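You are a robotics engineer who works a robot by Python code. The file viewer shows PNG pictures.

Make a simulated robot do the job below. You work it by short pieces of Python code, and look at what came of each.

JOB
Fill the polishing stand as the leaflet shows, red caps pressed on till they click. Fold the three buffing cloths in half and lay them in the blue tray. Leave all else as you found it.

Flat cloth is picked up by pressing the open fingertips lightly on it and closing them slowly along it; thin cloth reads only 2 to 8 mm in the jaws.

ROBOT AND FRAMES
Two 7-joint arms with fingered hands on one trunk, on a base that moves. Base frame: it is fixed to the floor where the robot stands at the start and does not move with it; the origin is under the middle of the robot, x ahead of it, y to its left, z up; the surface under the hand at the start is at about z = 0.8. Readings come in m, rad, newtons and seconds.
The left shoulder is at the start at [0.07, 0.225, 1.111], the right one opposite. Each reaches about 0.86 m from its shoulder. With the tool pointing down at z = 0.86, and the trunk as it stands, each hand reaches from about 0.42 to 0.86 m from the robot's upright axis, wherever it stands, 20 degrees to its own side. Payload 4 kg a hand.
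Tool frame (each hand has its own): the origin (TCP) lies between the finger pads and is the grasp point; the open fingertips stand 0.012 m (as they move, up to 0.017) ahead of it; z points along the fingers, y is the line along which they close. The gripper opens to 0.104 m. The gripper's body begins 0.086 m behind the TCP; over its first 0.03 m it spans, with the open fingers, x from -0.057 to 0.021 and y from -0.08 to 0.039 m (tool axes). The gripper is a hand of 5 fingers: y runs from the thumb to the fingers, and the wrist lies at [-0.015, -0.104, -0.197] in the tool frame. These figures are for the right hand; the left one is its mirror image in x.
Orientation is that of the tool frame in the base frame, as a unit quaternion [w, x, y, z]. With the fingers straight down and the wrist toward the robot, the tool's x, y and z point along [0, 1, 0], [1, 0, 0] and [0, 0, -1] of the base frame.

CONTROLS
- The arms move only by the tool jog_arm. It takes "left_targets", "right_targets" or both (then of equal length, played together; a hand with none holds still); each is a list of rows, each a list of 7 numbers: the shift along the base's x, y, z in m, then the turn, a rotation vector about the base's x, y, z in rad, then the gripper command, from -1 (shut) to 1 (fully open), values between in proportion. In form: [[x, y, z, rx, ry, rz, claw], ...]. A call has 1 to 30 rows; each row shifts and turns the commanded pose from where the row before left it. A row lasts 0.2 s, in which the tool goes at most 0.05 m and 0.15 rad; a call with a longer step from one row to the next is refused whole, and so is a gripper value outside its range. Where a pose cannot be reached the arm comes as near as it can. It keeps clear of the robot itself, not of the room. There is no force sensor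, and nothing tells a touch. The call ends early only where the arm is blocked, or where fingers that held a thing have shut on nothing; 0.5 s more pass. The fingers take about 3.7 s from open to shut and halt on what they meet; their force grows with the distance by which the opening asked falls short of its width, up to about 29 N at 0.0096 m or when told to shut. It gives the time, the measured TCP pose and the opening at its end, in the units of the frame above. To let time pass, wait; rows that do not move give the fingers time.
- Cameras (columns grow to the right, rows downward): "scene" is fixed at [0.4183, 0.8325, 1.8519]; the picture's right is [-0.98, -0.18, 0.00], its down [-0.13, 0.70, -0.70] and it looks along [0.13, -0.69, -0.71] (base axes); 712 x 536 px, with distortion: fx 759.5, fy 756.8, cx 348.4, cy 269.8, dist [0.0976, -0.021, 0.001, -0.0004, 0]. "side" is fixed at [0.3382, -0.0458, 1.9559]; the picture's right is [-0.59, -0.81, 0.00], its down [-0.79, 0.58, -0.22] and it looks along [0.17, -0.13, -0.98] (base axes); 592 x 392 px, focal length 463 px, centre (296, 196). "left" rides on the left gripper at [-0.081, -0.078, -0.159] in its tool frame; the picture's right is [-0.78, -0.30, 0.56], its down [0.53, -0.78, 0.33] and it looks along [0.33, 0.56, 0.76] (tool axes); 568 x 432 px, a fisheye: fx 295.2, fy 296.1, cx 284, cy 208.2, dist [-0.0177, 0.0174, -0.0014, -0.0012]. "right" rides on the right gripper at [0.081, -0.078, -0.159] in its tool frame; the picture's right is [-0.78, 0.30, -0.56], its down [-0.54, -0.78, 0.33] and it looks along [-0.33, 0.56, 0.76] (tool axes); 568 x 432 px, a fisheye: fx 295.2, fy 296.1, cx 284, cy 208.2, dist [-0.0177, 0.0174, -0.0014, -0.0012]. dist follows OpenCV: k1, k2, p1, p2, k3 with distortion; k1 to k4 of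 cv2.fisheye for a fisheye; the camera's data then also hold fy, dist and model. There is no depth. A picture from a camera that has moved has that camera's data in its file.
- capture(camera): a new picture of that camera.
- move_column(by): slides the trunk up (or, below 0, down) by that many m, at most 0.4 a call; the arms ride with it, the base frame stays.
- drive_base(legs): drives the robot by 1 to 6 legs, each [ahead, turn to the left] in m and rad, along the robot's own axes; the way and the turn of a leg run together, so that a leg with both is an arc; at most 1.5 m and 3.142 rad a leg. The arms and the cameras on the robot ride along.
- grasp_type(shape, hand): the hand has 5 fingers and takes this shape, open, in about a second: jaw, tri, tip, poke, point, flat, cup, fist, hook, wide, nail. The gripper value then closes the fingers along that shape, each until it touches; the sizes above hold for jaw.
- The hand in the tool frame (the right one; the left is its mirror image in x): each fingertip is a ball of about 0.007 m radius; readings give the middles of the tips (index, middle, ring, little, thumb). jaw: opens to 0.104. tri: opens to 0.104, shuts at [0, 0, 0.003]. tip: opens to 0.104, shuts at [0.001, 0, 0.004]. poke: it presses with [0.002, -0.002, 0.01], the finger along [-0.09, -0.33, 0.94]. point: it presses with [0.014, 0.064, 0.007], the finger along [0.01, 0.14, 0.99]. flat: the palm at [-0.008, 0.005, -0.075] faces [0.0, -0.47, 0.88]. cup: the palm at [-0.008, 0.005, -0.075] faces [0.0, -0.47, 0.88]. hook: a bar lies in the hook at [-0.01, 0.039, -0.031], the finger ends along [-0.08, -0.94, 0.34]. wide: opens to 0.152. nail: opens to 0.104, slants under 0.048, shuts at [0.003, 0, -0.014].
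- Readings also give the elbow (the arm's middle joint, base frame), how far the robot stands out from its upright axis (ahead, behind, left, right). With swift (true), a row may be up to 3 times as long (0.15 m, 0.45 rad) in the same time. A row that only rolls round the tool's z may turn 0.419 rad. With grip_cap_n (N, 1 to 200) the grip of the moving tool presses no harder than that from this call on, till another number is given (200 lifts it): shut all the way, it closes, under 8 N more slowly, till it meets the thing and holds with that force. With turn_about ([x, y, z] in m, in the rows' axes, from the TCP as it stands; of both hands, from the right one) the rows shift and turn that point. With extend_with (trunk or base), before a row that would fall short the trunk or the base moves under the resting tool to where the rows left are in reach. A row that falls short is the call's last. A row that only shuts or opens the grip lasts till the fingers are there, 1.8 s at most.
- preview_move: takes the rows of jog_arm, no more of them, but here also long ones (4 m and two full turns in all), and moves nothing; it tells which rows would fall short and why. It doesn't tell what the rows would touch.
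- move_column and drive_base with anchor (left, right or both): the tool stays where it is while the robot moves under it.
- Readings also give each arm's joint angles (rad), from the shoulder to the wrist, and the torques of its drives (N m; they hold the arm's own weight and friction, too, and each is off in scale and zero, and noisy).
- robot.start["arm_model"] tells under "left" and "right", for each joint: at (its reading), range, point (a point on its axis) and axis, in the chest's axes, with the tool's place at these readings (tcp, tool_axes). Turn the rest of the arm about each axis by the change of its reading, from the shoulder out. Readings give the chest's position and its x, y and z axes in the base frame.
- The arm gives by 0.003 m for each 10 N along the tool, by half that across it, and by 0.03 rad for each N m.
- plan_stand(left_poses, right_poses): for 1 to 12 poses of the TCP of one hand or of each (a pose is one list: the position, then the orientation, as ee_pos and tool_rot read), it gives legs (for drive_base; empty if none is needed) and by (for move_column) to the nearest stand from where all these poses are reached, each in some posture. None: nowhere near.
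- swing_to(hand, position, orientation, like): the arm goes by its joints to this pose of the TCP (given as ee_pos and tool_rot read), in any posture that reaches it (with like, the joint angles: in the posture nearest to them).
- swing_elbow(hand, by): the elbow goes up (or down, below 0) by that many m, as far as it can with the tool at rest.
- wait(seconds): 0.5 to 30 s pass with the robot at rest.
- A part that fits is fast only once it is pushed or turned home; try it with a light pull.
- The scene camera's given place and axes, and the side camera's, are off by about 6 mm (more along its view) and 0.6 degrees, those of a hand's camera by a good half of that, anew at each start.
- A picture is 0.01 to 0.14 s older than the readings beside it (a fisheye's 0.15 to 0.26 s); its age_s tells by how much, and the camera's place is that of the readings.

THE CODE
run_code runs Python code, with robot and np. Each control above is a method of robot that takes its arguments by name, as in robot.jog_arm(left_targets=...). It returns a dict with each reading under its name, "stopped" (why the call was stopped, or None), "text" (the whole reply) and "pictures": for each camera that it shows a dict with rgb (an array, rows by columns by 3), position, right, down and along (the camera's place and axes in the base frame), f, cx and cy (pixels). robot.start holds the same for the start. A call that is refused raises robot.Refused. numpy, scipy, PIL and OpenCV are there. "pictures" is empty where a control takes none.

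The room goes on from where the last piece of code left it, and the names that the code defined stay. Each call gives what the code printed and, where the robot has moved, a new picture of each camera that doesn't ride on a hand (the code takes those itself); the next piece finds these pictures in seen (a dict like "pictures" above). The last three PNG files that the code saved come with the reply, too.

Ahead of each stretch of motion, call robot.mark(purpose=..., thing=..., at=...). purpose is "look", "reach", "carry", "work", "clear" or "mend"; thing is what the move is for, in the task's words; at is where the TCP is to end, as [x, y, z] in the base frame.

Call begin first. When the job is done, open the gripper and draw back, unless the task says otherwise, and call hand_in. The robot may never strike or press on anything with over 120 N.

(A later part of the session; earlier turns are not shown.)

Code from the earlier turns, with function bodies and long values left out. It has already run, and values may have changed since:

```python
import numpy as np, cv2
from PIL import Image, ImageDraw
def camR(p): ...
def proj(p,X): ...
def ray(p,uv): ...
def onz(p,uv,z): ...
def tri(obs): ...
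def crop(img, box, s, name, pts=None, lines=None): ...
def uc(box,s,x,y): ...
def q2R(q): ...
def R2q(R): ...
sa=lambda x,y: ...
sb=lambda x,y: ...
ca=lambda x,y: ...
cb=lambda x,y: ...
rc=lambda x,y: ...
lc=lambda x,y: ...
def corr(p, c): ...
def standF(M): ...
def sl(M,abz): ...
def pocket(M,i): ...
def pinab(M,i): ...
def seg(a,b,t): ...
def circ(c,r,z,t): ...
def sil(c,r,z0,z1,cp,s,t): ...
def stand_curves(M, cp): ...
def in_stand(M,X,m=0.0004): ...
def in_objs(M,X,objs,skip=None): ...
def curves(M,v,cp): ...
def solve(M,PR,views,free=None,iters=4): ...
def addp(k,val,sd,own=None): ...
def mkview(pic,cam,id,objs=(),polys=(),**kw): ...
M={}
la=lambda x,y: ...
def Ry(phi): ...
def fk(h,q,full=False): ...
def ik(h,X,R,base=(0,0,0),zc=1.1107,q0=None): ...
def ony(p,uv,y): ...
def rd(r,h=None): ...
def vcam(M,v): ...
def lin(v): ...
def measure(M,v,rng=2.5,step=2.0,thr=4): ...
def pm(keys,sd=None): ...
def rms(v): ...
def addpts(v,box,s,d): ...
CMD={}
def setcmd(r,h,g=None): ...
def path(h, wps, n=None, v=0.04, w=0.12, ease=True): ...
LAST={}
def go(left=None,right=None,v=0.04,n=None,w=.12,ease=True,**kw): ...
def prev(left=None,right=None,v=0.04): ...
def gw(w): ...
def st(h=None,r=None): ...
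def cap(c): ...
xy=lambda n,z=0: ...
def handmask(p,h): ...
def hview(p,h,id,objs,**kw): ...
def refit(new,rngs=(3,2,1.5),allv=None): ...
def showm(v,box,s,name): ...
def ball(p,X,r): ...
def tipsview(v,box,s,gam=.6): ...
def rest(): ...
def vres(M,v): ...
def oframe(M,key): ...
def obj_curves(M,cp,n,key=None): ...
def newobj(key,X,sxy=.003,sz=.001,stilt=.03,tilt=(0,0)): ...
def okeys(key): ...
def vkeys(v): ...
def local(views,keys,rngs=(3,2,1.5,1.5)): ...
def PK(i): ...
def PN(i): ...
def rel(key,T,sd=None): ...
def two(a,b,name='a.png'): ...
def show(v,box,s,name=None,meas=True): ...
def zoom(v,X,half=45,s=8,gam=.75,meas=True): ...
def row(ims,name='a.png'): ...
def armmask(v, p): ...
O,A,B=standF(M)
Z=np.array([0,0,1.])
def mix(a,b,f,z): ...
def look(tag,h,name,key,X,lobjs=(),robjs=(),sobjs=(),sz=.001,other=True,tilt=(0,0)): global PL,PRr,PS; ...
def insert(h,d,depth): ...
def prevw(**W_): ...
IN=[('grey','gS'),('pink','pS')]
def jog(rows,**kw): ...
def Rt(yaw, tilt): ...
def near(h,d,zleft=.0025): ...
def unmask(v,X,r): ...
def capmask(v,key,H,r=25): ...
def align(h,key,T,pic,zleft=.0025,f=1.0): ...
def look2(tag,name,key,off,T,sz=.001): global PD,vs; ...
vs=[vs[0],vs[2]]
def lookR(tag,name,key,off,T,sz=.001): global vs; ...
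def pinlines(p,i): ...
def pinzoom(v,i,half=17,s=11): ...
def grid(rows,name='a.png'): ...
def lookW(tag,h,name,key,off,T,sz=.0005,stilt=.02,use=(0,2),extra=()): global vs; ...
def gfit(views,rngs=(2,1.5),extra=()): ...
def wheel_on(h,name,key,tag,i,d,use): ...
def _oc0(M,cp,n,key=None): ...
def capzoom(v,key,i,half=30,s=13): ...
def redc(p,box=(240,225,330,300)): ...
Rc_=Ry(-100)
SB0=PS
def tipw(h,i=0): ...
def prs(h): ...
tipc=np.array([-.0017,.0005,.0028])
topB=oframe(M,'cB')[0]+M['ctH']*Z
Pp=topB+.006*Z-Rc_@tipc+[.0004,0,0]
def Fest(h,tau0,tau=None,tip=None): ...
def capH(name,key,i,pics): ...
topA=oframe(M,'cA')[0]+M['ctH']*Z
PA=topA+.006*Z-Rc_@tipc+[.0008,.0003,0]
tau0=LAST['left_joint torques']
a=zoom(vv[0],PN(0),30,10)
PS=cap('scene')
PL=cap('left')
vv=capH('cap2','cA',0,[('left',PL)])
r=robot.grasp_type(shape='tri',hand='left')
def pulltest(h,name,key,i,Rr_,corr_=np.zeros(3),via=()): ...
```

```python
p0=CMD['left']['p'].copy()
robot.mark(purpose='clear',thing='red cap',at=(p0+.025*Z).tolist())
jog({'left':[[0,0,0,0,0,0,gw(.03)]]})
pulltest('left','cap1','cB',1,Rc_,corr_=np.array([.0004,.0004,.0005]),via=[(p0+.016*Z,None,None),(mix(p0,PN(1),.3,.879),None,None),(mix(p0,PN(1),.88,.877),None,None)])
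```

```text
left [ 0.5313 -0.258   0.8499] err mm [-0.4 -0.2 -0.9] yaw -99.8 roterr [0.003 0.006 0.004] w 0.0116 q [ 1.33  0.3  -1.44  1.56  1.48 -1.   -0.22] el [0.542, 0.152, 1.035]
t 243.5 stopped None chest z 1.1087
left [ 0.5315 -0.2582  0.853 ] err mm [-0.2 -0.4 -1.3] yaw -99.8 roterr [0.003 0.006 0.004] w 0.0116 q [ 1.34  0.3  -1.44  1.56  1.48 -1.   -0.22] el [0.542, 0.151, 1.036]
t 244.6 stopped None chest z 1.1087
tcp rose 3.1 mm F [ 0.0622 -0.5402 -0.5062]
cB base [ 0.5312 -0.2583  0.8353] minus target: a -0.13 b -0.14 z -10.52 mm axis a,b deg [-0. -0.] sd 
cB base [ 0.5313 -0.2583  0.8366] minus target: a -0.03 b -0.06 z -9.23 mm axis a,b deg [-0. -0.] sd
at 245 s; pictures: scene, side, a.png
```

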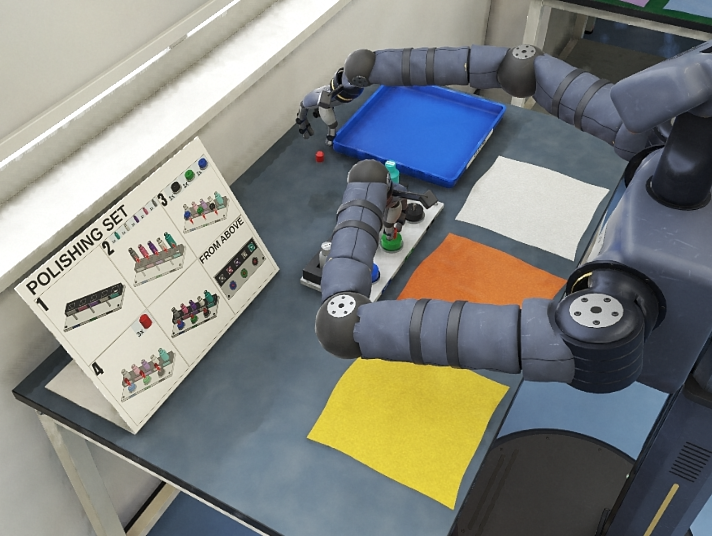

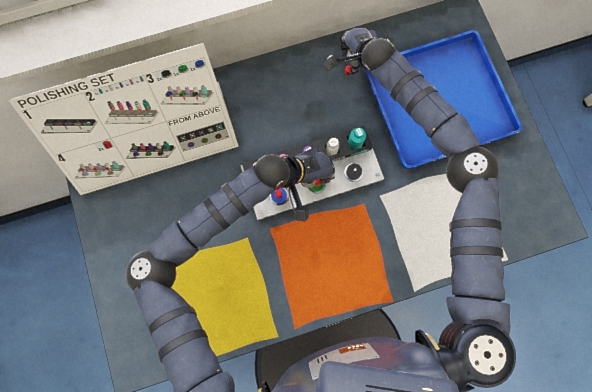

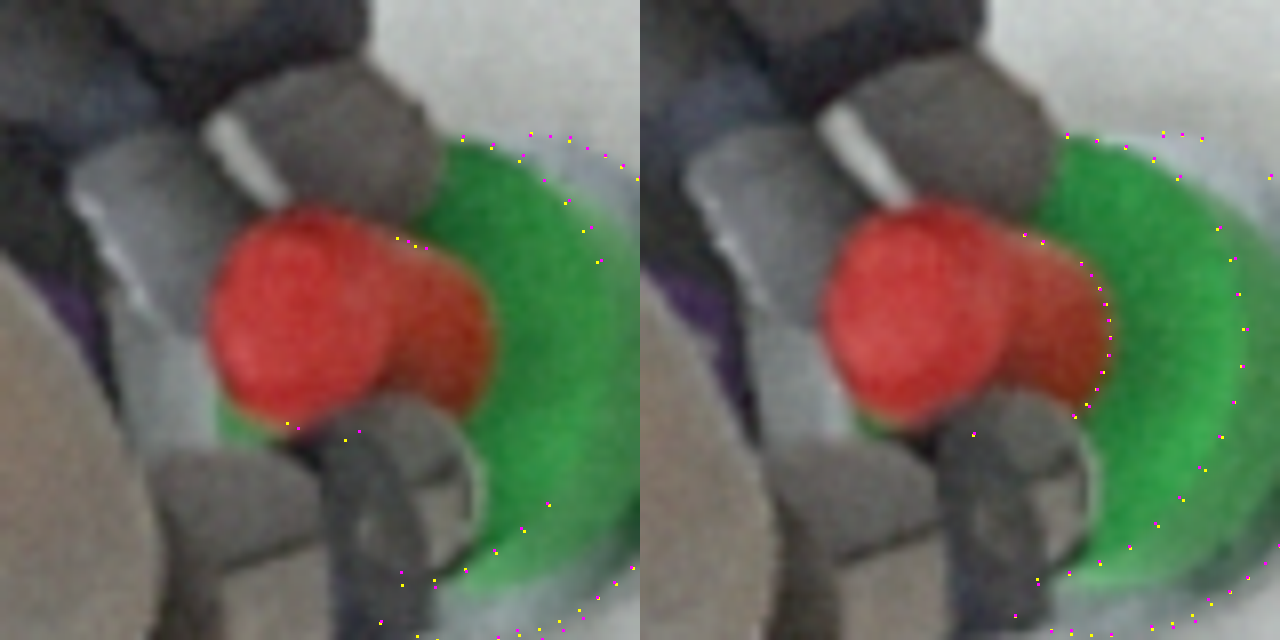

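```python
robot.mark(purpose='mend',thing='red cap',at=(CMD['left']['p']-.004*Z).tolist())
offC=np.array([0,0,-.0147])
p0=CMD['left']['p'].copy(); go(left=[(p0+.0115*Z,None,None)],v=.004,grip_cap_n=7)
IN=[x for x in IN if x[1]!='cB']
d=lookW('55','left','cap1','c55',offC,PN(1),use=(0,),stilt=.04,sz=.0006); print('in hand',PL['R'].T@(oframe(M,'c55')[0]-PL['tcp']),PL['tips'][[0,1,4]]); PC1=PL
row([capzoom(vs[0],'c55',1,s=10),crop(((PL['rgb']/255.)**.75*255).astype(np.uint8),(250,230,320,295),9,None)])
```

```text
left [ 0.5317 -0.2576  0.8649] err mm [-0.   0.2 -0.9] yaw -99.8 roterr [0.003 0.006 0.004] w 0.0124 q [ 1.37  0.3  -1.44  1.56  1.5  -1.01 -0.21] el [0.5441, 0.152, 1.045]
t 246.3 stopped None chest z 1.1077
L55_0=0.0001 L55_1=0.0008 L55_2=-0.0008 L55_3=0.0001 L55_4=-0.0010 L55_5=-0.0007
c55 base [ 0.5306 -0.2572  0.8499] minus target: a -0.98 b 0.79 z 4.07 mm axis a,b deg [ 1.9 -0.5] sd [np.float64(0.23), np.float64(0.37), np.float64(0.55), np.float64(12.88), np.float64(9.92)]
in hand [-0.001  -0.0002  0.015 ] [[-0.0082  0.0132  0.0043]
 [ 0.0095  0.0124  0.0034]
 [-0.0012 -0.0142  0.0036]]
at 246 s; pictures: scene, side, a.png
```

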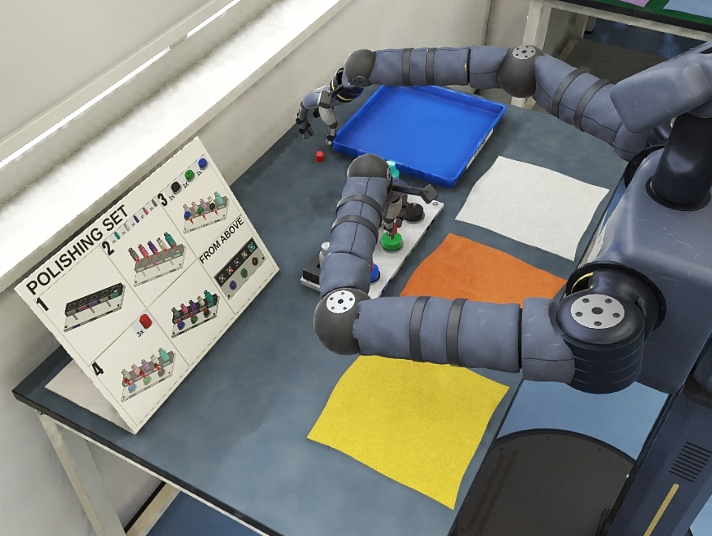

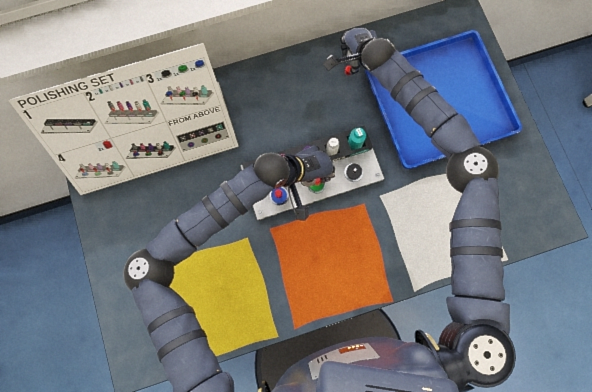

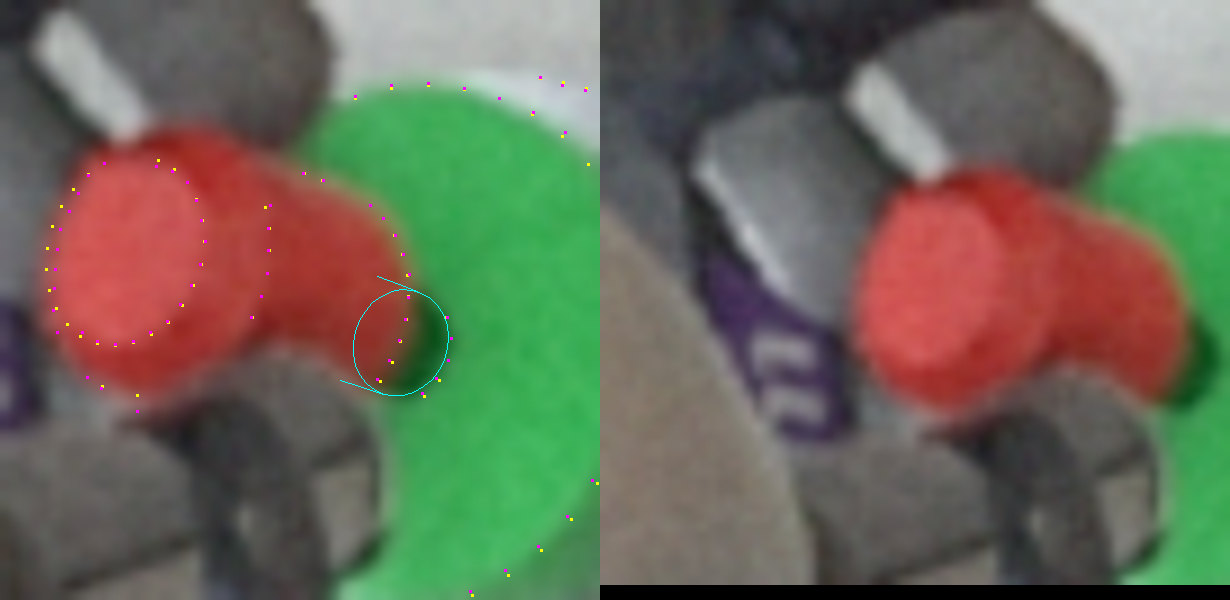

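```python
import inspect
st()
print({h:(CMD[h]['p'],CMD[h]['g']) for h in CMD})
print(d, Pp, PA, tipc, IN)
print([k for k in LAST.keys()])
print(LAST['text'])
```

```text
left [ 0.5317 -0.2576  0.8649] err mm [-0.   0.2 -0.9] yaw -99.8 roterr [0.003 0.006 0.004] w 0.0124 q [ 1.37  0.3  -1.44  1.56  1.5  -1.01 -0.21] el [0.5441, 0.152, 1.045]
right [ 0.7349 -0.518   0.8653] err mm [0.1 0.9 0.3] yaw -24.9 roterr [0.004 0.005 0.002] w 0.0405 q [ 1.57  0.44 -1.78  0.76  1.4  -0.86  0.56] el [0.327, -0.463, 1.104]
t 246.3 stopped None chest z 1.1077
{'left': (array([ 0.5317, -0.2578,  0.8658]), -1.0), 'right': (array([ 0.7348, -0.5189,  0.865 ]), -0.23076923076923073)}
[-0.0007  0.0011  0.0041] [ 0.5334 -0.258   0.8651] [ 0.565  -0.163   0.8647] [-0.0017  0.0005  0.0028] [('grey', 'gS'), ('pink', 'pS'), ('teal', 'tS'), ('white', 'wS'), ('purple', 'uS'), ('black', 'kS'), ('blue', 'bS'), ('green', 'nS'), ('cap2', 'cA')]
['stopped', 'text', 'time_s', 'left_ee_pos', 'left_tool_rot', 'left_width', 'left_shape', 'left_fingertips', 'left_joint angles', 'left_joint torques', 'left_elbow', 'right_ee_pos', 'right_tool_rot', 'right_width', 'right_shape', 'right_fingertips', 'right_joint angles', 'right_joint torques', 'right_elbow', 'trunk travel left (down, up)', 'robot x, y, heading', 'stands out', 'chest position', 'chest axes', 'pictures', "left joints allow a turn about the tool's z of", "right joints allow a turn about the tool's z of", 'stopped in row 7 (left hand)', 'stopped in row 10 (left hand)']
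time_s: 246.3
left_ee_pos: [0.5317, -0.2576, 0.8649]
left_tool_rot: [-0.001, 0.996, -0.085, -0.003]
left_width: 0.0124
left_shape: tri
left_fingertips: [[-0.0082, 0.0132, 0.0043], [0.0095, 0.0124, 0.0034], [0.0252, -0.0049, -0.0632], [0.0367, -0.0056, -0.0688], [-0.0012, -0.0142, 0.0036]]
left_joint angles: [1.367, 0.305, -1.438, 1.564, 1.503, -1.007, -0.208]
left_joint torques: [12.82, -1.66, 5.84, 2.21, 0.29, 1.11, -0.15]
left_elbow: [0.5441, 0.152, 1.045]
right_ee_pos: [0.7349, -0.518, 0.8653]
right_tool_rot: [-0.003, 0.843, 0.538, -0.001]
right_width: 0.0405
right_shape: tri
right_fingertips: [[0.0093, 0.0268, 0.0037], [-0.0092, 0.0274, 0.0043], [-0.025, -0.0071, -0.0549], [-0.0355, -0.0079, -0.0625], [-0.0005, -0.0281, 0.0024]]
right_joint angles: [1.573, 0.435, -1.778, 0.756, 1.4, -0.857, 0.559]
right_joint torques: [19.27, -0.23, 4.82, -1.13, -0.35, 0.68, 0.01]
right_elbow: [0.327, -0.463, 1.104]
trunk travel left (down, up): [-0.603, 0.337]
robot x, y, heading: [0.0806, -0.0137, -0.324]
stands out: [0.84, 0.27, 0.37, 0.41]
chest position: [0.0818, -0.0134, 1.1077]
chest axes: [[0.9468, -0.322, -0.0002], [0.322, 0.9468, 0.0001], [0.0002, -0.0001, 1.0]]
at 246 s; pictures: none, as the robot has not moved
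```

```python
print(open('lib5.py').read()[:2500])
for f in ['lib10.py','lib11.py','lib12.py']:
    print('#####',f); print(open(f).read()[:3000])
PS=cap('scene'); PD=cap('side'); PL=cap('left')
Image.fromarray(PS['rgb']).resize((1424,1072),Image.LANCZOS).save('a.png')
Image.fromarray(PD['rgb']).resize((1184,784),Image.LANCZOS).save('b.png')
Image.fromarray(PL['rgb']).resize((1136,864),Image.LANCZOS).save('c.png')
```

```text
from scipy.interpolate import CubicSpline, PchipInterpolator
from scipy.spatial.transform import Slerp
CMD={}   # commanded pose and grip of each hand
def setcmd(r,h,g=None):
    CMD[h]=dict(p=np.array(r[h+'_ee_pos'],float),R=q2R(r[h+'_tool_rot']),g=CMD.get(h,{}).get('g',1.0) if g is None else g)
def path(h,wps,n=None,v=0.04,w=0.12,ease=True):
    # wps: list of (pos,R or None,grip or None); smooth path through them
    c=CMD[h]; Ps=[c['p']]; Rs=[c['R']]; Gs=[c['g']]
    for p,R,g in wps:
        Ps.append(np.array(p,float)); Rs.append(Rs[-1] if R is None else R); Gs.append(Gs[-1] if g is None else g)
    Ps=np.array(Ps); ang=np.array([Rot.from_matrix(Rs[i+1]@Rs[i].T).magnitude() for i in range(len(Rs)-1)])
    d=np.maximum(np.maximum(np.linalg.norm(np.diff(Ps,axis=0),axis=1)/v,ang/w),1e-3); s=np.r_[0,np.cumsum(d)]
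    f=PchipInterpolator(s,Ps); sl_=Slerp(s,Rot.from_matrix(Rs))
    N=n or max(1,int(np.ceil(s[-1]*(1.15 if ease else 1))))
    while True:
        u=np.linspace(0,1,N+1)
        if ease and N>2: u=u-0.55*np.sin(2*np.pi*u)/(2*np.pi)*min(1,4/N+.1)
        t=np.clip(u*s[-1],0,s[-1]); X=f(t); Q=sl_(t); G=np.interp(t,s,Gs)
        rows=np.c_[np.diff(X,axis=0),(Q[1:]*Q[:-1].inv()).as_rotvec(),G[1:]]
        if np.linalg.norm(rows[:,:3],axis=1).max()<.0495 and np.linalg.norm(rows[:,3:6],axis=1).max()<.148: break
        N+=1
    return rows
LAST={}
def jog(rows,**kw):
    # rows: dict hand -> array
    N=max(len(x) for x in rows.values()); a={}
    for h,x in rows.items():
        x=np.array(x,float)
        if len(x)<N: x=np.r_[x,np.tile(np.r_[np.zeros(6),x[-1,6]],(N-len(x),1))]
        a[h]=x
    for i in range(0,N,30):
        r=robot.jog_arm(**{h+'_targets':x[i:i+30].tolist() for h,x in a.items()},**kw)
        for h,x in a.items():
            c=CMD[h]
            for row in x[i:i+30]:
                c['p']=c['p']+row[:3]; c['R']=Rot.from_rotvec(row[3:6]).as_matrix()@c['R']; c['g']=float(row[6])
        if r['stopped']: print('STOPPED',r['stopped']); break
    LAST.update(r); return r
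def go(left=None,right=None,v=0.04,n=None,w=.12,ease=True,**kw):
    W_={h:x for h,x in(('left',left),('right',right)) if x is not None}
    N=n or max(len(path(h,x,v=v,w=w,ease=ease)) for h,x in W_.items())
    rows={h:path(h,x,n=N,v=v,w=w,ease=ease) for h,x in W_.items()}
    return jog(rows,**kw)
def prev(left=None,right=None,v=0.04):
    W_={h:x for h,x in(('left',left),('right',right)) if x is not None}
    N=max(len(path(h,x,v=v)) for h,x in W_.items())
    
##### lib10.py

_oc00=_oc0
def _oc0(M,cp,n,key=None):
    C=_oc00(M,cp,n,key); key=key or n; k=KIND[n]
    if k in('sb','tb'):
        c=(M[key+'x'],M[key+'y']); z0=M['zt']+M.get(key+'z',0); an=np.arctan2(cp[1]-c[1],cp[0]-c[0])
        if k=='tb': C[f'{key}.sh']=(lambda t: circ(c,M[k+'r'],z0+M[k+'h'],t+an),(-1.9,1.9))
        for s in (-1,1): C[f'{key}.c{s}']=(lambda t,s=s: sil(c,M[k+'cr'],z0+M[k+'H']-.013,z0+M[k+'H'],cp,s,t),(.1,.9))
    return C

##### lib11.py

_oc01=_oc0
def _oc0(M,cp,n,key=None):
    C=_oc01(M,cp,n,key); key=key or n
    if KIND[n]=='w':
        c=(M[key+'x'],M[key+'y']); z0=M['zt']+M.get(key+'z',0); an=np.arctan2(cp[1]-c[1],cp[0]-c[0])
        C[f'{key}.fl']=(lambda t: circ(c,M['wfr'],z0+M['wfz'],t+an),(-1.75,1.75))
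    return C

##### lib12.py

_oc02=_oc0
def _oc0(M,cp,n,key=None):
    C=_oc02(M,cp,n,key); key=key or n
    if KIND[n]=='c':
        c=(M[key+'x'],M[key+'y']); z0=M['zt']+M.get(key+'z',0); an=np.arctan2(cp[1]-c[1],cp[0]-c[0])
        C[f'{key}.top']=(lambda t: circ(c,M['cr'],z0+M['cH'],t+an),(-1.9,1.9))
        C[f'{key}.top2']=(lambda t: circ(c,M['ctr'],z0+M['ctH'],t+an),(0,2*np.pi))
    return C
at 246 s; pictures: a.png, b.png, c.png
```

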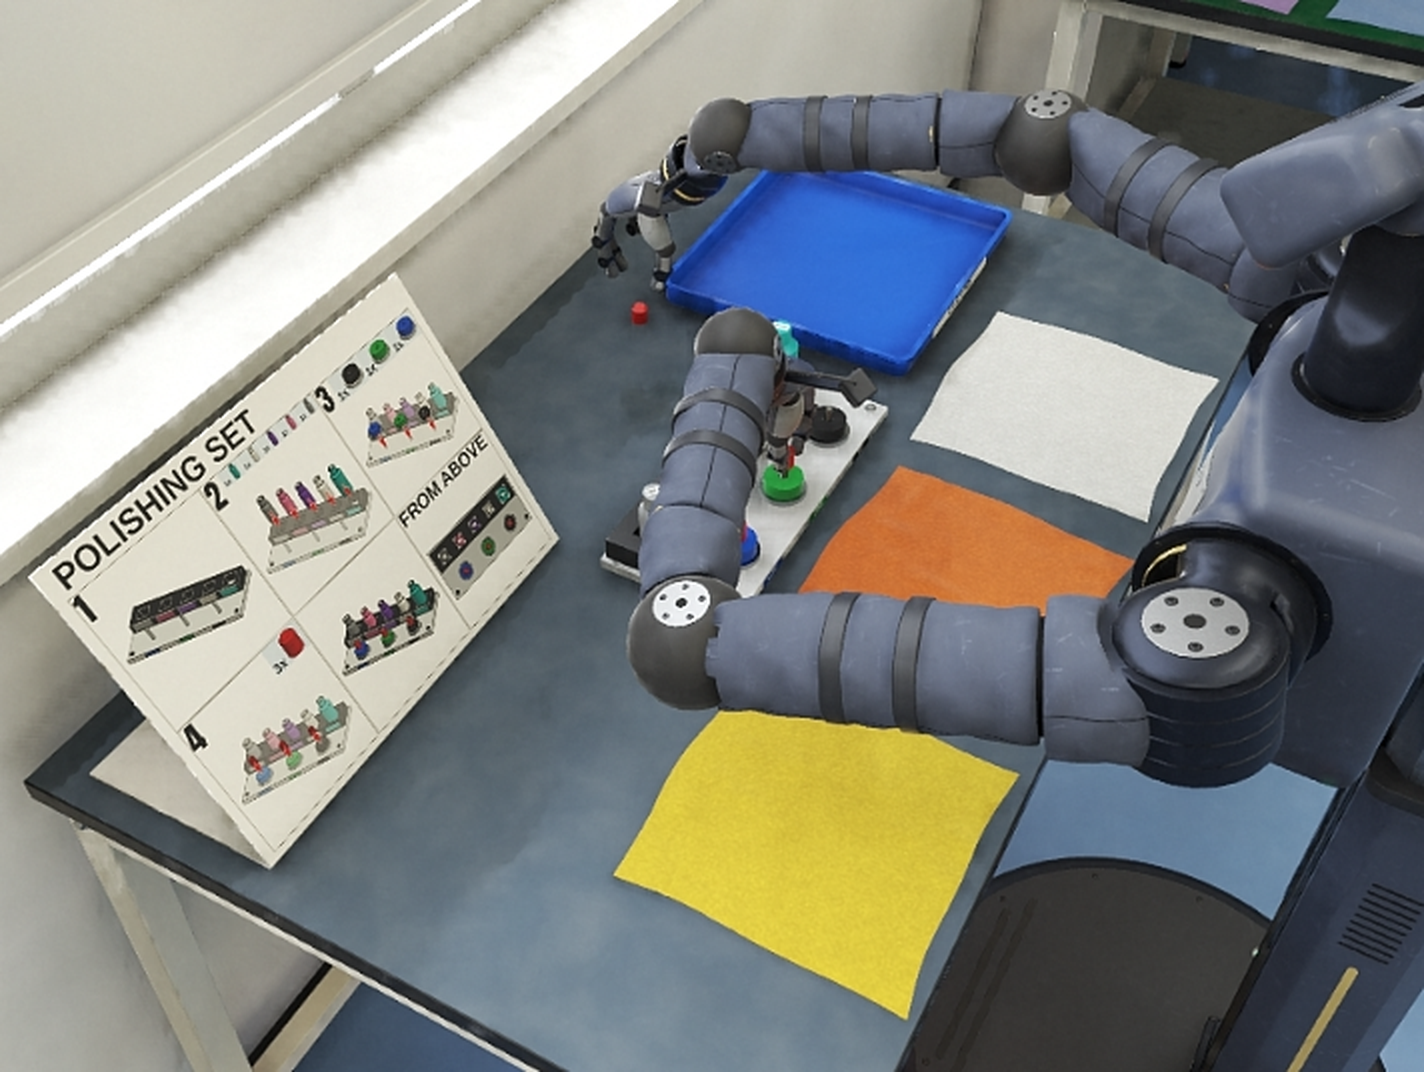

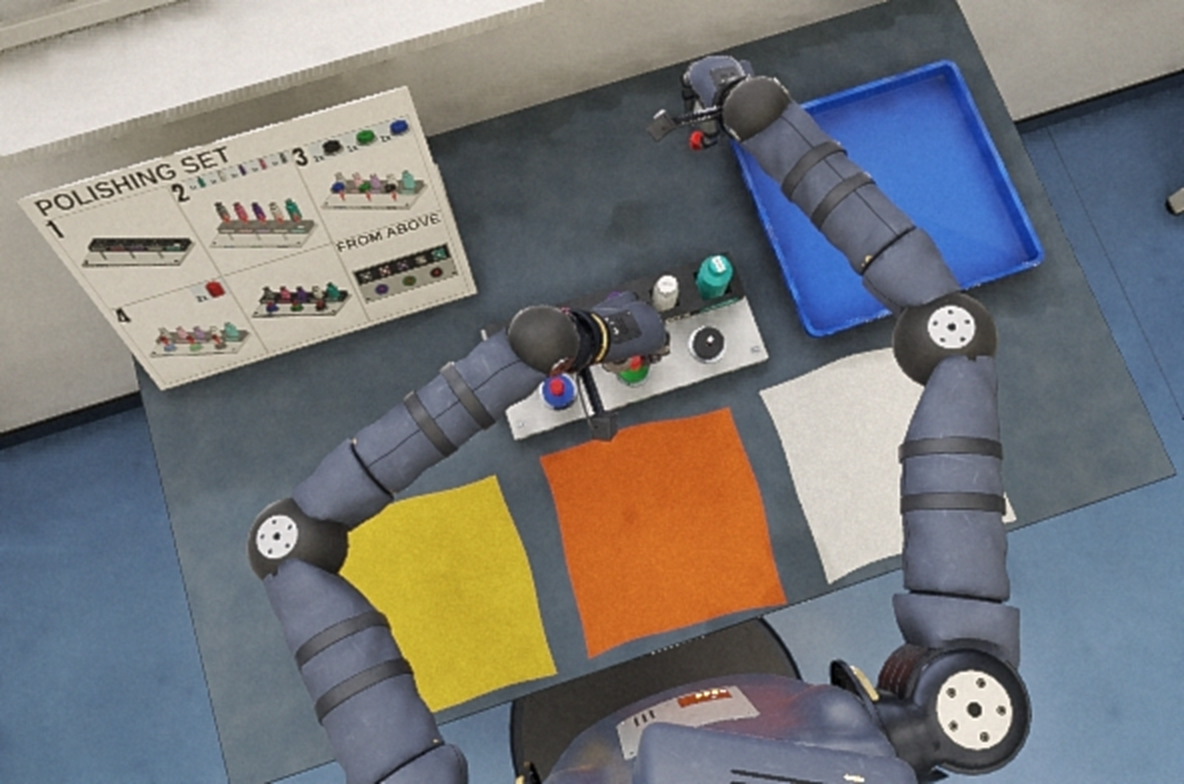

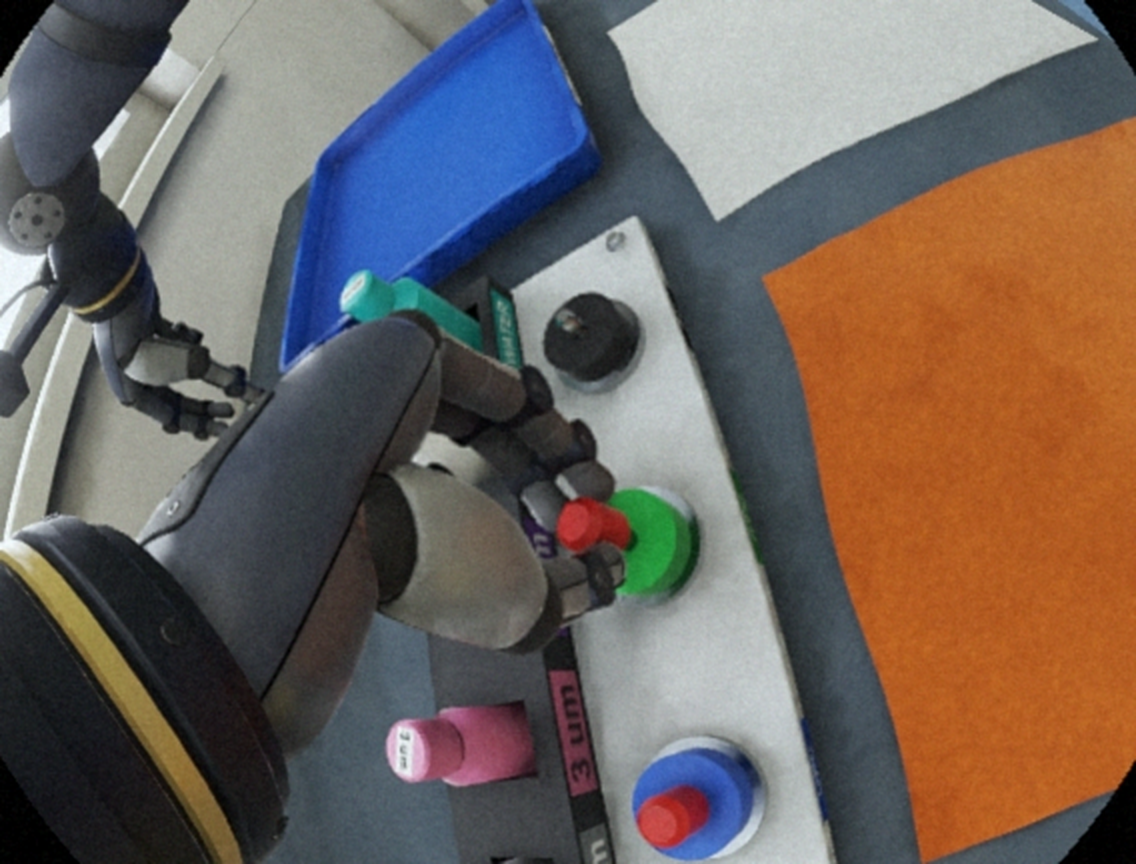

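```python
c=-d*[1,1,0]-.0002*B
p0=CMD['left']['p'].copy(); tau0=np.array(LAST['left_joint torques'])
tgt=p0+c-(d[2]+.0095)*Z
robot.mark(purpose='mend',thing='red cap',at=tgt.tolist())
go(left=[(p0+c-.0012*Z,None,None),(p0+c-.005*Z,None,None),(tgt,None,None)],v=.003)
rest(); st('left'); print(Fest('left',tau0)[0])
dd=lookW('70','left','cap2','c70',oframe(M,'c55')[0]-np.array([0.5317,-0.2576,0.8649]),PN(1),use=(0,),sz=.003)
row([capzoom(vs[0],'c70',1)])
```

```text
left [ 0.5319 -0.259   0.8516] err mm [-0.5  0.1 -0.6] yaw -99.8 roterr [0.003 0.006 0.004] w 0.0124 q [ 1.34  0.3  -1.45  1.55  1.49 -0.99 -0.22] el [0.542, 0.15, 1.038]
t 248.3 stopped None chest z 1.1077
[-0.1344  0.2675 -0.2363]
left [ 0.532  -0.259   0.8516] err mm [-0.4  0.1 -0.6] yaw -99.8 roterr [0.003 0.006 0.004] w 0.0124 q [ 1.34  0.3  -1.45  1.55  1.49 -0.99 -0.22] el [0.542, 0.15, 1.038]
t 248.8 stopped None chest z 1.1077
L70_0=0.0003 L70_1=0.0010 L70_2=-0.0008 L70_3=0.0008 L70_4=-0.0026 L70_5=-0.0004
c70 base [ 0.5318 -0.2593  0.8348] minus target: a 0.74 b -0.88 z -11.03 mm axis a,b deg [ 2.9 -1.2] sd [np.float64(0.38), np.float64(0.63), np.float64(1.12), np.float64(10.87), np.float64(9.8)]
at 249 s; pictures: scene, side, a.png
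```

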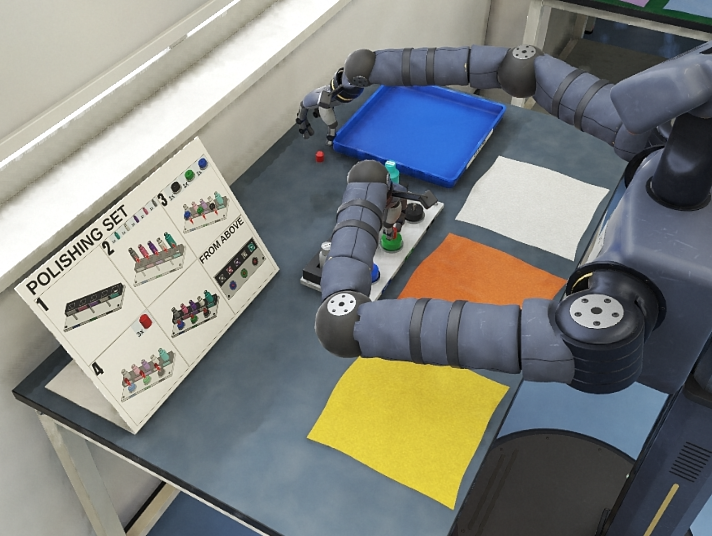

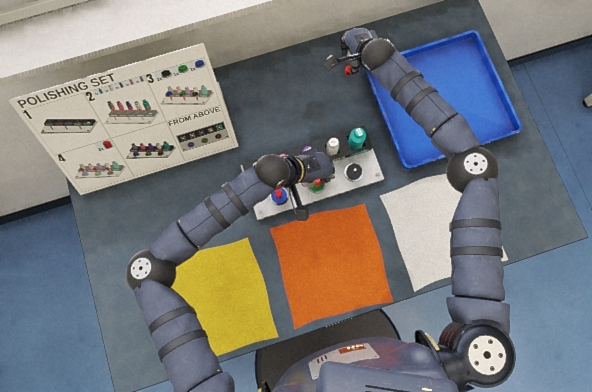

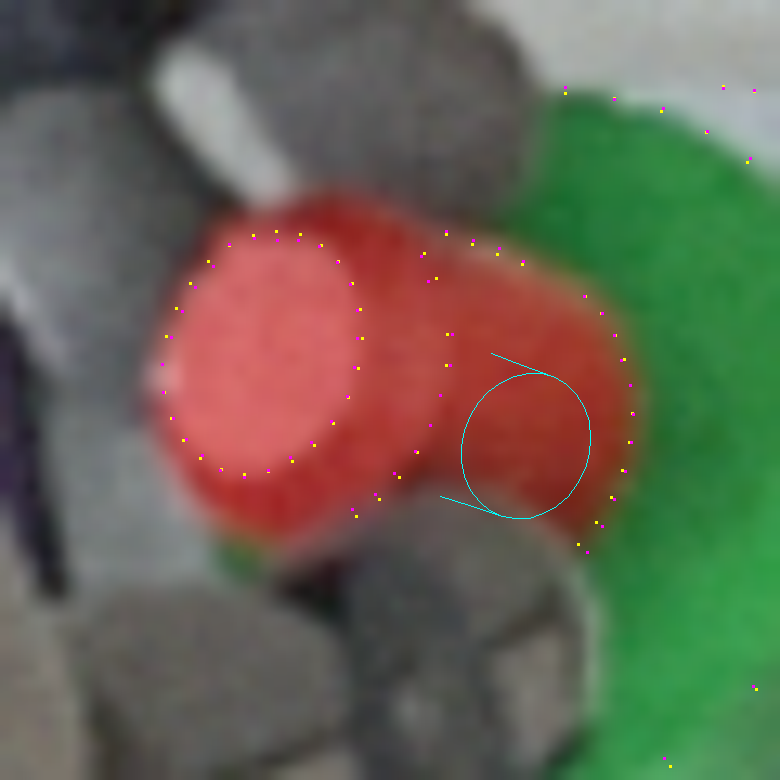

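```python
robot.mark(purpose='clear',thing='red cap',at=Pp.tolist())
jog({'left':[[0,0,0,0,0,0,gw(.03)]]})
go(left=[(CMD['left']['p']+.006*Z,None,None),(Pp,Rc_,None)],v=.008)
r=robot.grasp_type(shape='poke',hand='left'); LAST.update(r); CMD['left']['g']=1.0
r=robot.wait(seconds=1.0); LAST.update(r)
st('left'); prs('left'); print(PN(1))
PL=cap('left'); IN2=IN
newobj('cB',PN(1)-.0105*Z,sxy=.0005,sz=.002,stilt=.02)
vv=capH('cap2','cB',1,[('left',PL)]); row([zoom(vv[0],PN(1),50,8)])
```

```text
left [ 0.5331 -0.2577  0.8649] err mm [-0.3  0.3 -0.2] yaw -99.8 roterr [0.001 0.006 0.004] w 0.0 q [ 1.36  0.3  -1.43  1.56  1.5  -1.01 -0.21] el [0.544, 0.152, 1.044]
t 253.9 stopped None chest z 1.1077
cmd z 0.8651 err [-0.3  0.3 -0.2] tip [ 0.5314 -0.2529  0.8638] [-0.0025, -0.0044, 0.0011] [12.02, -0.98, 5.41, 2.07, 0.14, 0.8, -0.2]
[ 0.5313 -0.2582  0.8458]
cB base [ 0.5315 -0.258   0.8361] minus target: a 0.09 b 0.31 z -9.72 mm axis a,b deg [0.3 0.4] sd
at 254 s; pictures: scene, side, a.png
```

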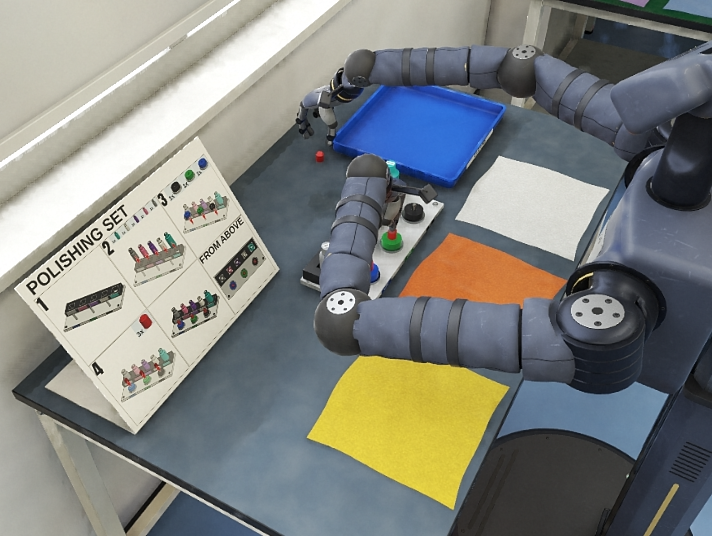

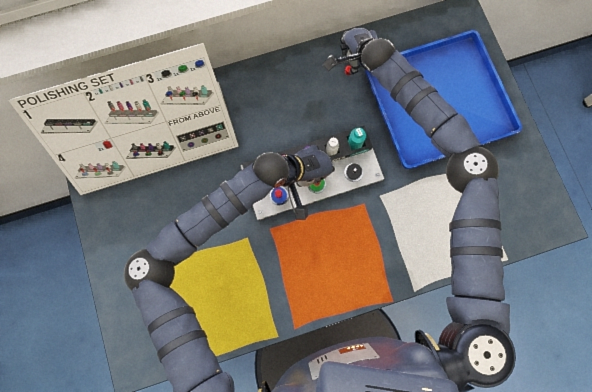

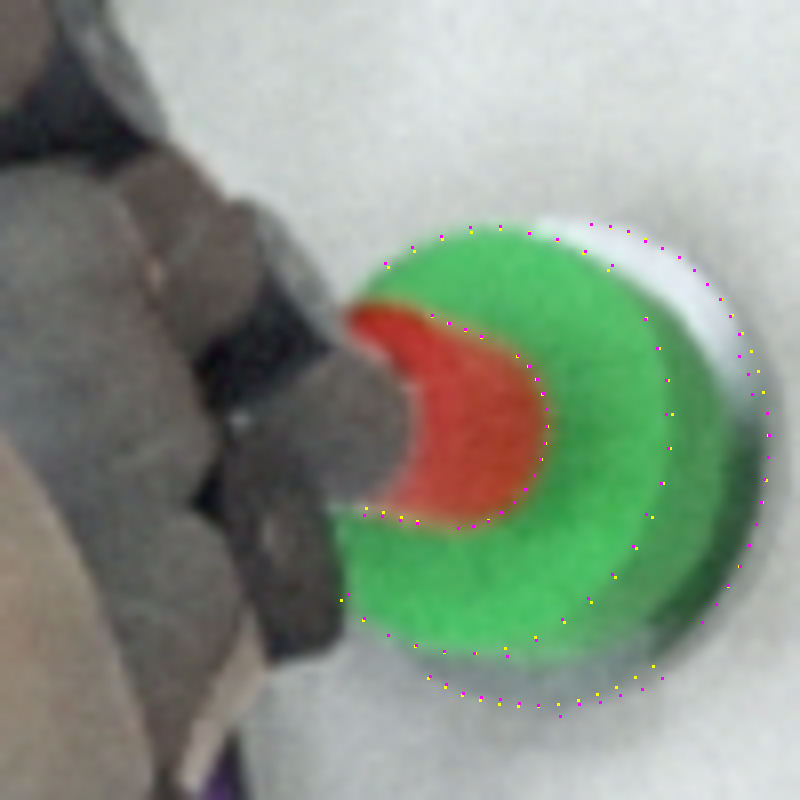

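```python
rest(); prs('left'); print(LAST['left_fingertips'])
PL=cap('left'); vv=capH('cap2','cB',1,[('left',PL)]); row([zoom(vv[0],PN(1),50,8)])
```

```text
cmd z 0.8651 err [-0.3  0.2 -0.1] tip [ 0.5303 -0.2554  0.8623] [-0.0032, -0.0019, 0.0027] [12.0, -1.89, 5.44, 2.0, 0.21, 0.84, -0.21]
[[-0.0032, -0.0019, 0.0027], [0.0083, -0.0045, -0.047], [0.0246, -0.0068, -0.0548], [0.0365, -0.0083, -0.0622], [-0.0068, -0.0041, -0.0404]]
cB base [ 0.5315 -0.258   0.8359] minus target: a 0.10 b 0.32 z -9.95 mm axis a,b deg [-0.   0.2] sd
at 255 s; pictures: scene, side, a.png
```

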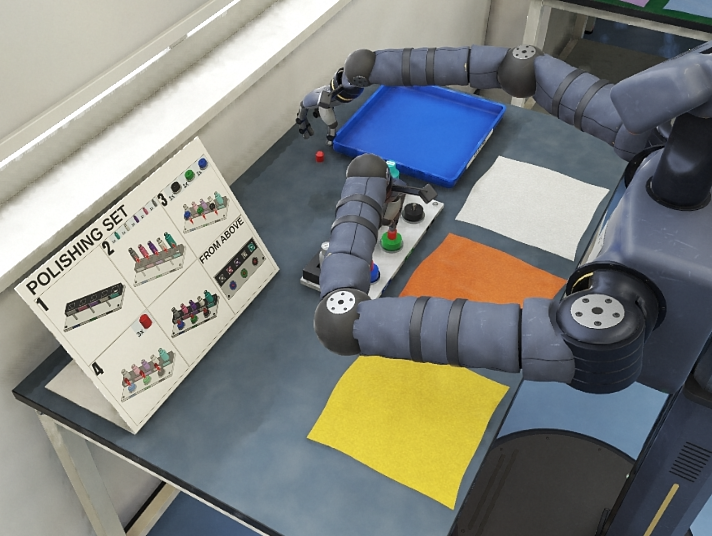

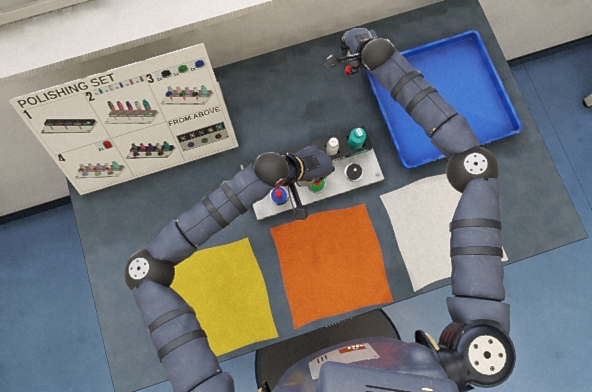

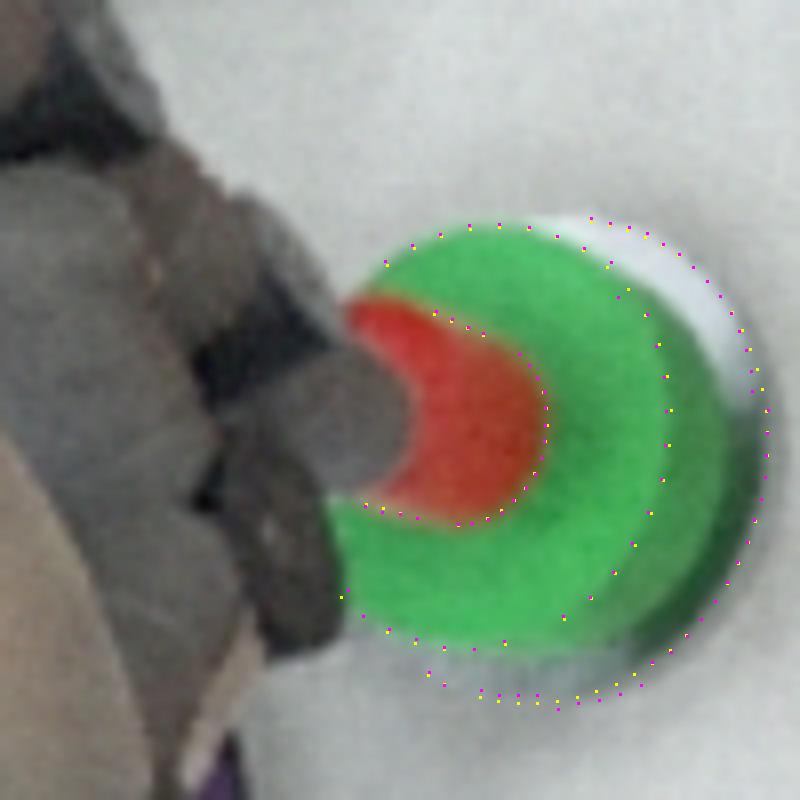

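```python
tau0=np.array(LAST['left_joint torques']); p0=CMD['left']['p'].copy()
robot.mark(purpose='work',thing='red cap',at=(p0-.004*Z).tolist())
rows=[[.0005,-.001,-.002,0,0,0,1]]+[[0,0,-.003,0,0,0,1]]*8+[[0,0,-.002,0,0,0,1]]
try: jog({'left':rows})
except RuntimeError as e: print(e)
st('left'); prs('left'); print(Fest('left',tau0)[0])
PL=cap('left'); vv=capH('cap2','cB',1,[('left',PL)]); row([zoom(vv[0],PN(1),50,8)])
```

```text
left [ 0.5325 -0.2618  0.8631] err mm [-1.4 -2.8 26. ] yaw -99.8 roterr [-0.022 -0.     0.004] w 0.0 q [ 1.34  0.3  -1.42  1.54  1.49 -0.99 -0.23] el [0.542, 0.15, 1.039]
t 257.1 stopped None chest z 1.1079
cmd z 0.8371 err [-1.4 -2.8 26. ] tip [ 0.5302 -0.255   0.8623] [-0.0034, -0.0063, 0.0006] [-1.03, -0.26, -6.65, -0.18, -1.38, -4.38, -0.68]
[ 2.7952 -2.5617 27.9245]
cB base [ 0.5312 -0.258   0.8348] minus target: a -0.20 b 0.19 z -10.99 mm axis a,b deg [-0.   0.2] sd
at 257 s; pictures: scene, side, a.png
```

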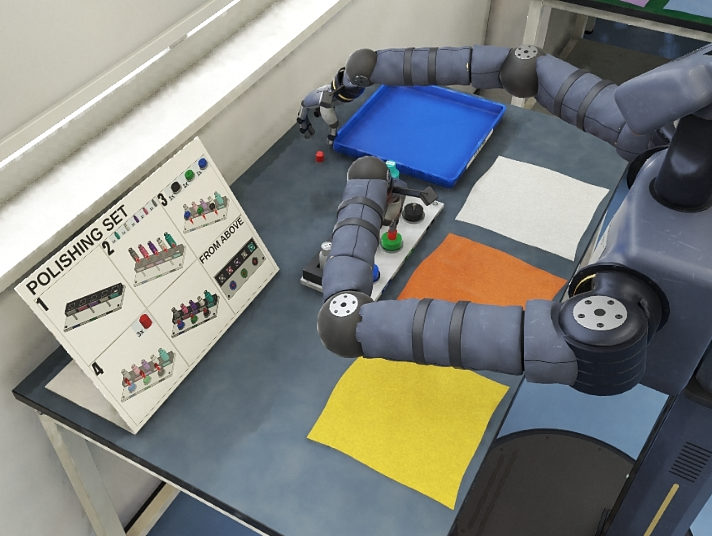

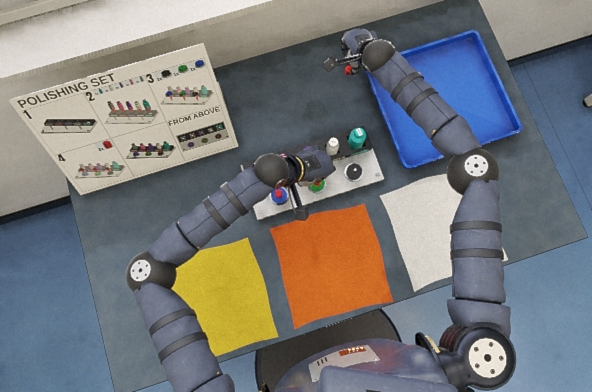

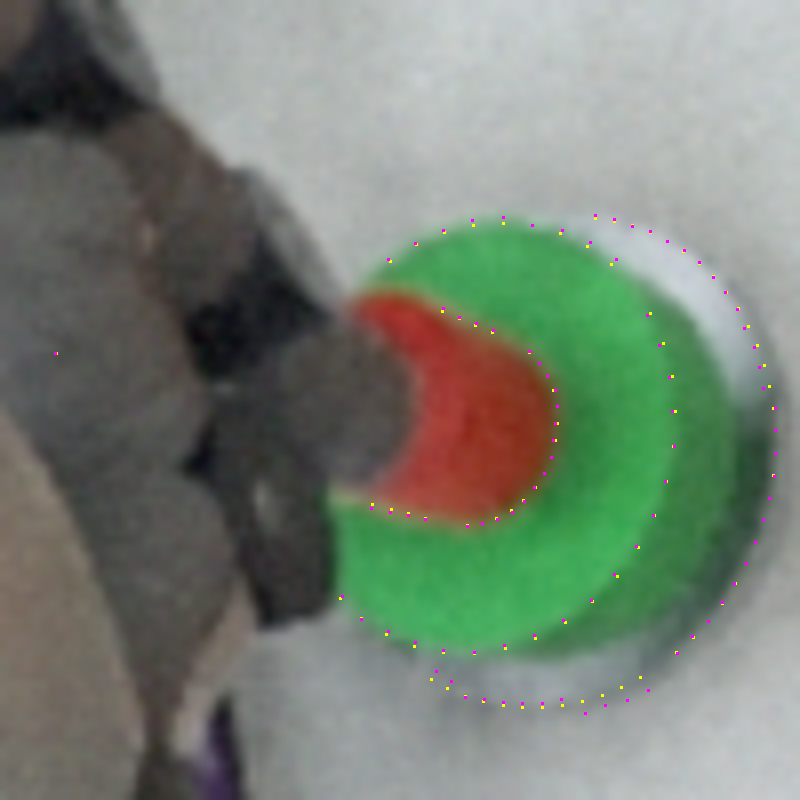

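```python
ims=[]
for k in range(3):
    PL=cap('left')
    IN=[x for x in IN if x[1]!='cB']
    vv=capH('cap2','cB',1,[('left',PL)]); 
    va=capH('cap2','cA',0,[('left',PL)])
row([zoom(vv[0],PN(1),50,8),zoom(va[0],PN(0),50,8)])
pm(['pinh','hp','wH','cH','ctH','cr','ctr'])
```

```text
cB base [ 0.5312 -0.258   0.8347] minus target: a -0.16 b 0.20 z -11.11 mm axis a,b deg [-0.1  0.2] sd 
cA base [ 0.5625 -0.1632  0.8348] minus target: a -0.14 b 0.23 z -11.06 mm axis a,b deg [-0.   0.1] sd 
cB base [ 0.5313 -0.2579  0.8348] minus target: a -0.17 b 0.27 z -11.03 mm axis a,b deg [-0.   0.2] sd 
cA base [ 0.5625 -0.1632  0.8348] minus target: a -0.13 b 0.18 z -11.04 mm axis a,b deg [-0.   0.1] sd 
cB base [ 0.5312 -0.258   0.8348] minus target: a -0.17 b 0.24 z -11.03 mm axis a,b deg [-0.1  0.1] sd 
cA base [ 0.5625 -0.1632  0.8347] minus target: a -0.13 b 0.22 z -11.13 mm axis a,b deg [-0.   0.1] sd 
pinh=0.0340 hp=0.0120 wH=0.0209 cH=0.0173 ctH=0.0208 cr=0.0088 ctr=0.0061
at 257 s; pictures: a.png
```

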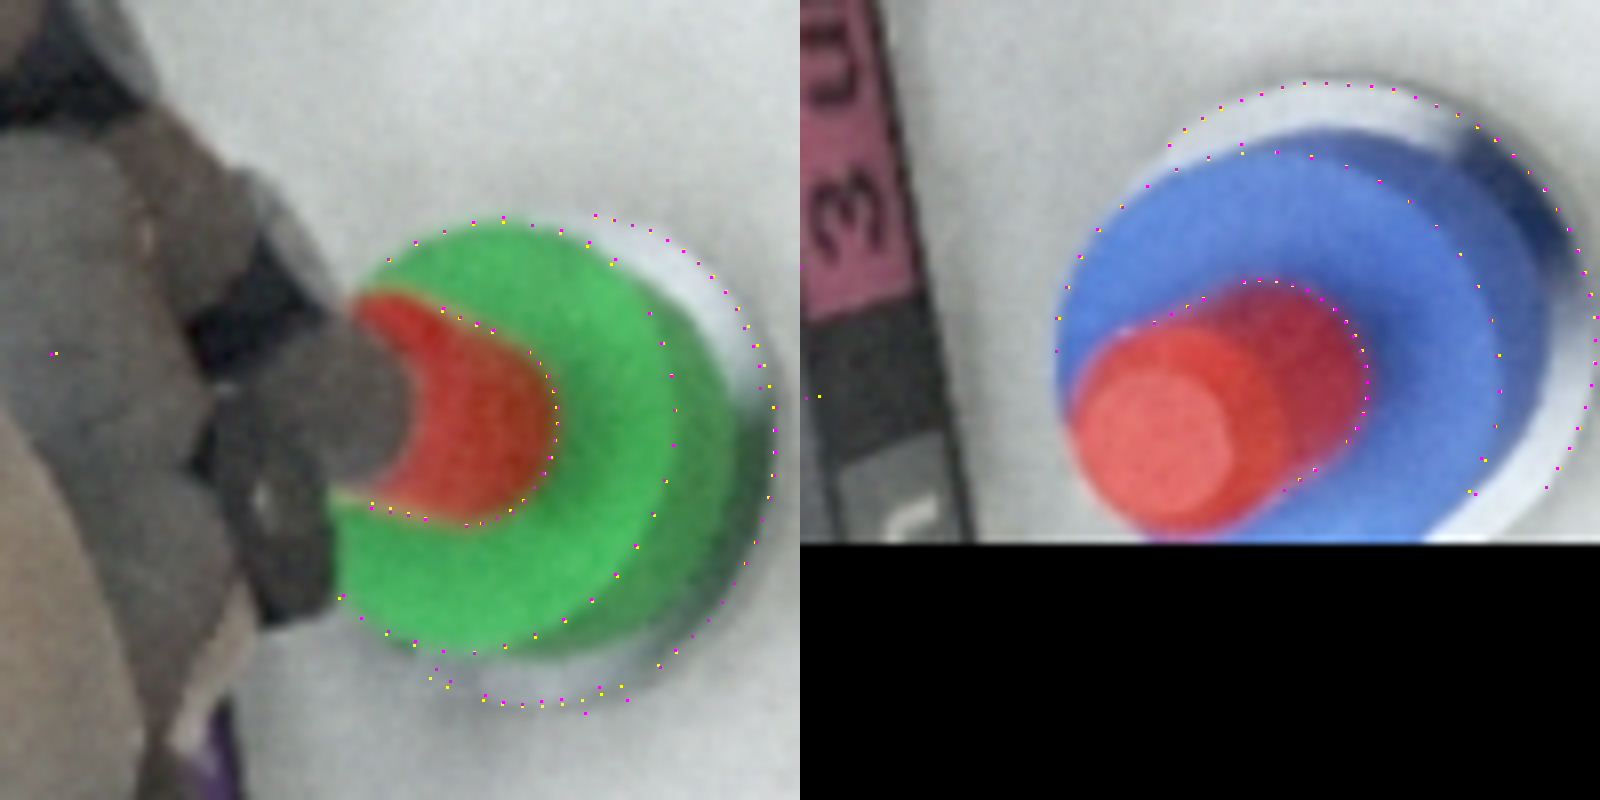

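```python
up=Pp+.004*Z
robot.mark(purpose='clear',thing='red cap',at=up.tolist())
go(left=[(up,Rc_,None)],v=.008)
r=robot.grasp_type(shape='tri',hand='left'); LAST.update(r); CMD['left']['g']=1.0
jog({'left':[[0,0,0,0,0,0,gw(.03)]]},grip_cap_n=200); st('left'); print(LAST['left_fingertips'])
```

```text
left [ 0.5329 -0.2585  0.8681] err mm [-0.5 -0.5 -1. ] yaw -99.8 roterr [0.003 0.006 0.004] w 0.0278 q [ 1.37  0.3  -1.44  1.56  1.51 -1.01 -0.21] el [0.544, 0.151, 1.047]
t 261.5 stopped None chest z 1.1081
[[-0.0088, 0.0204, 0.0037], [0.009, 0.022, 0.0037], [0.0246, -0.0068, -0.0548], [0.0372, -0.0081, -0.061], [-0.0003, -0.0215, 0.0028]]
at 262 s; pictures: scene, side
```

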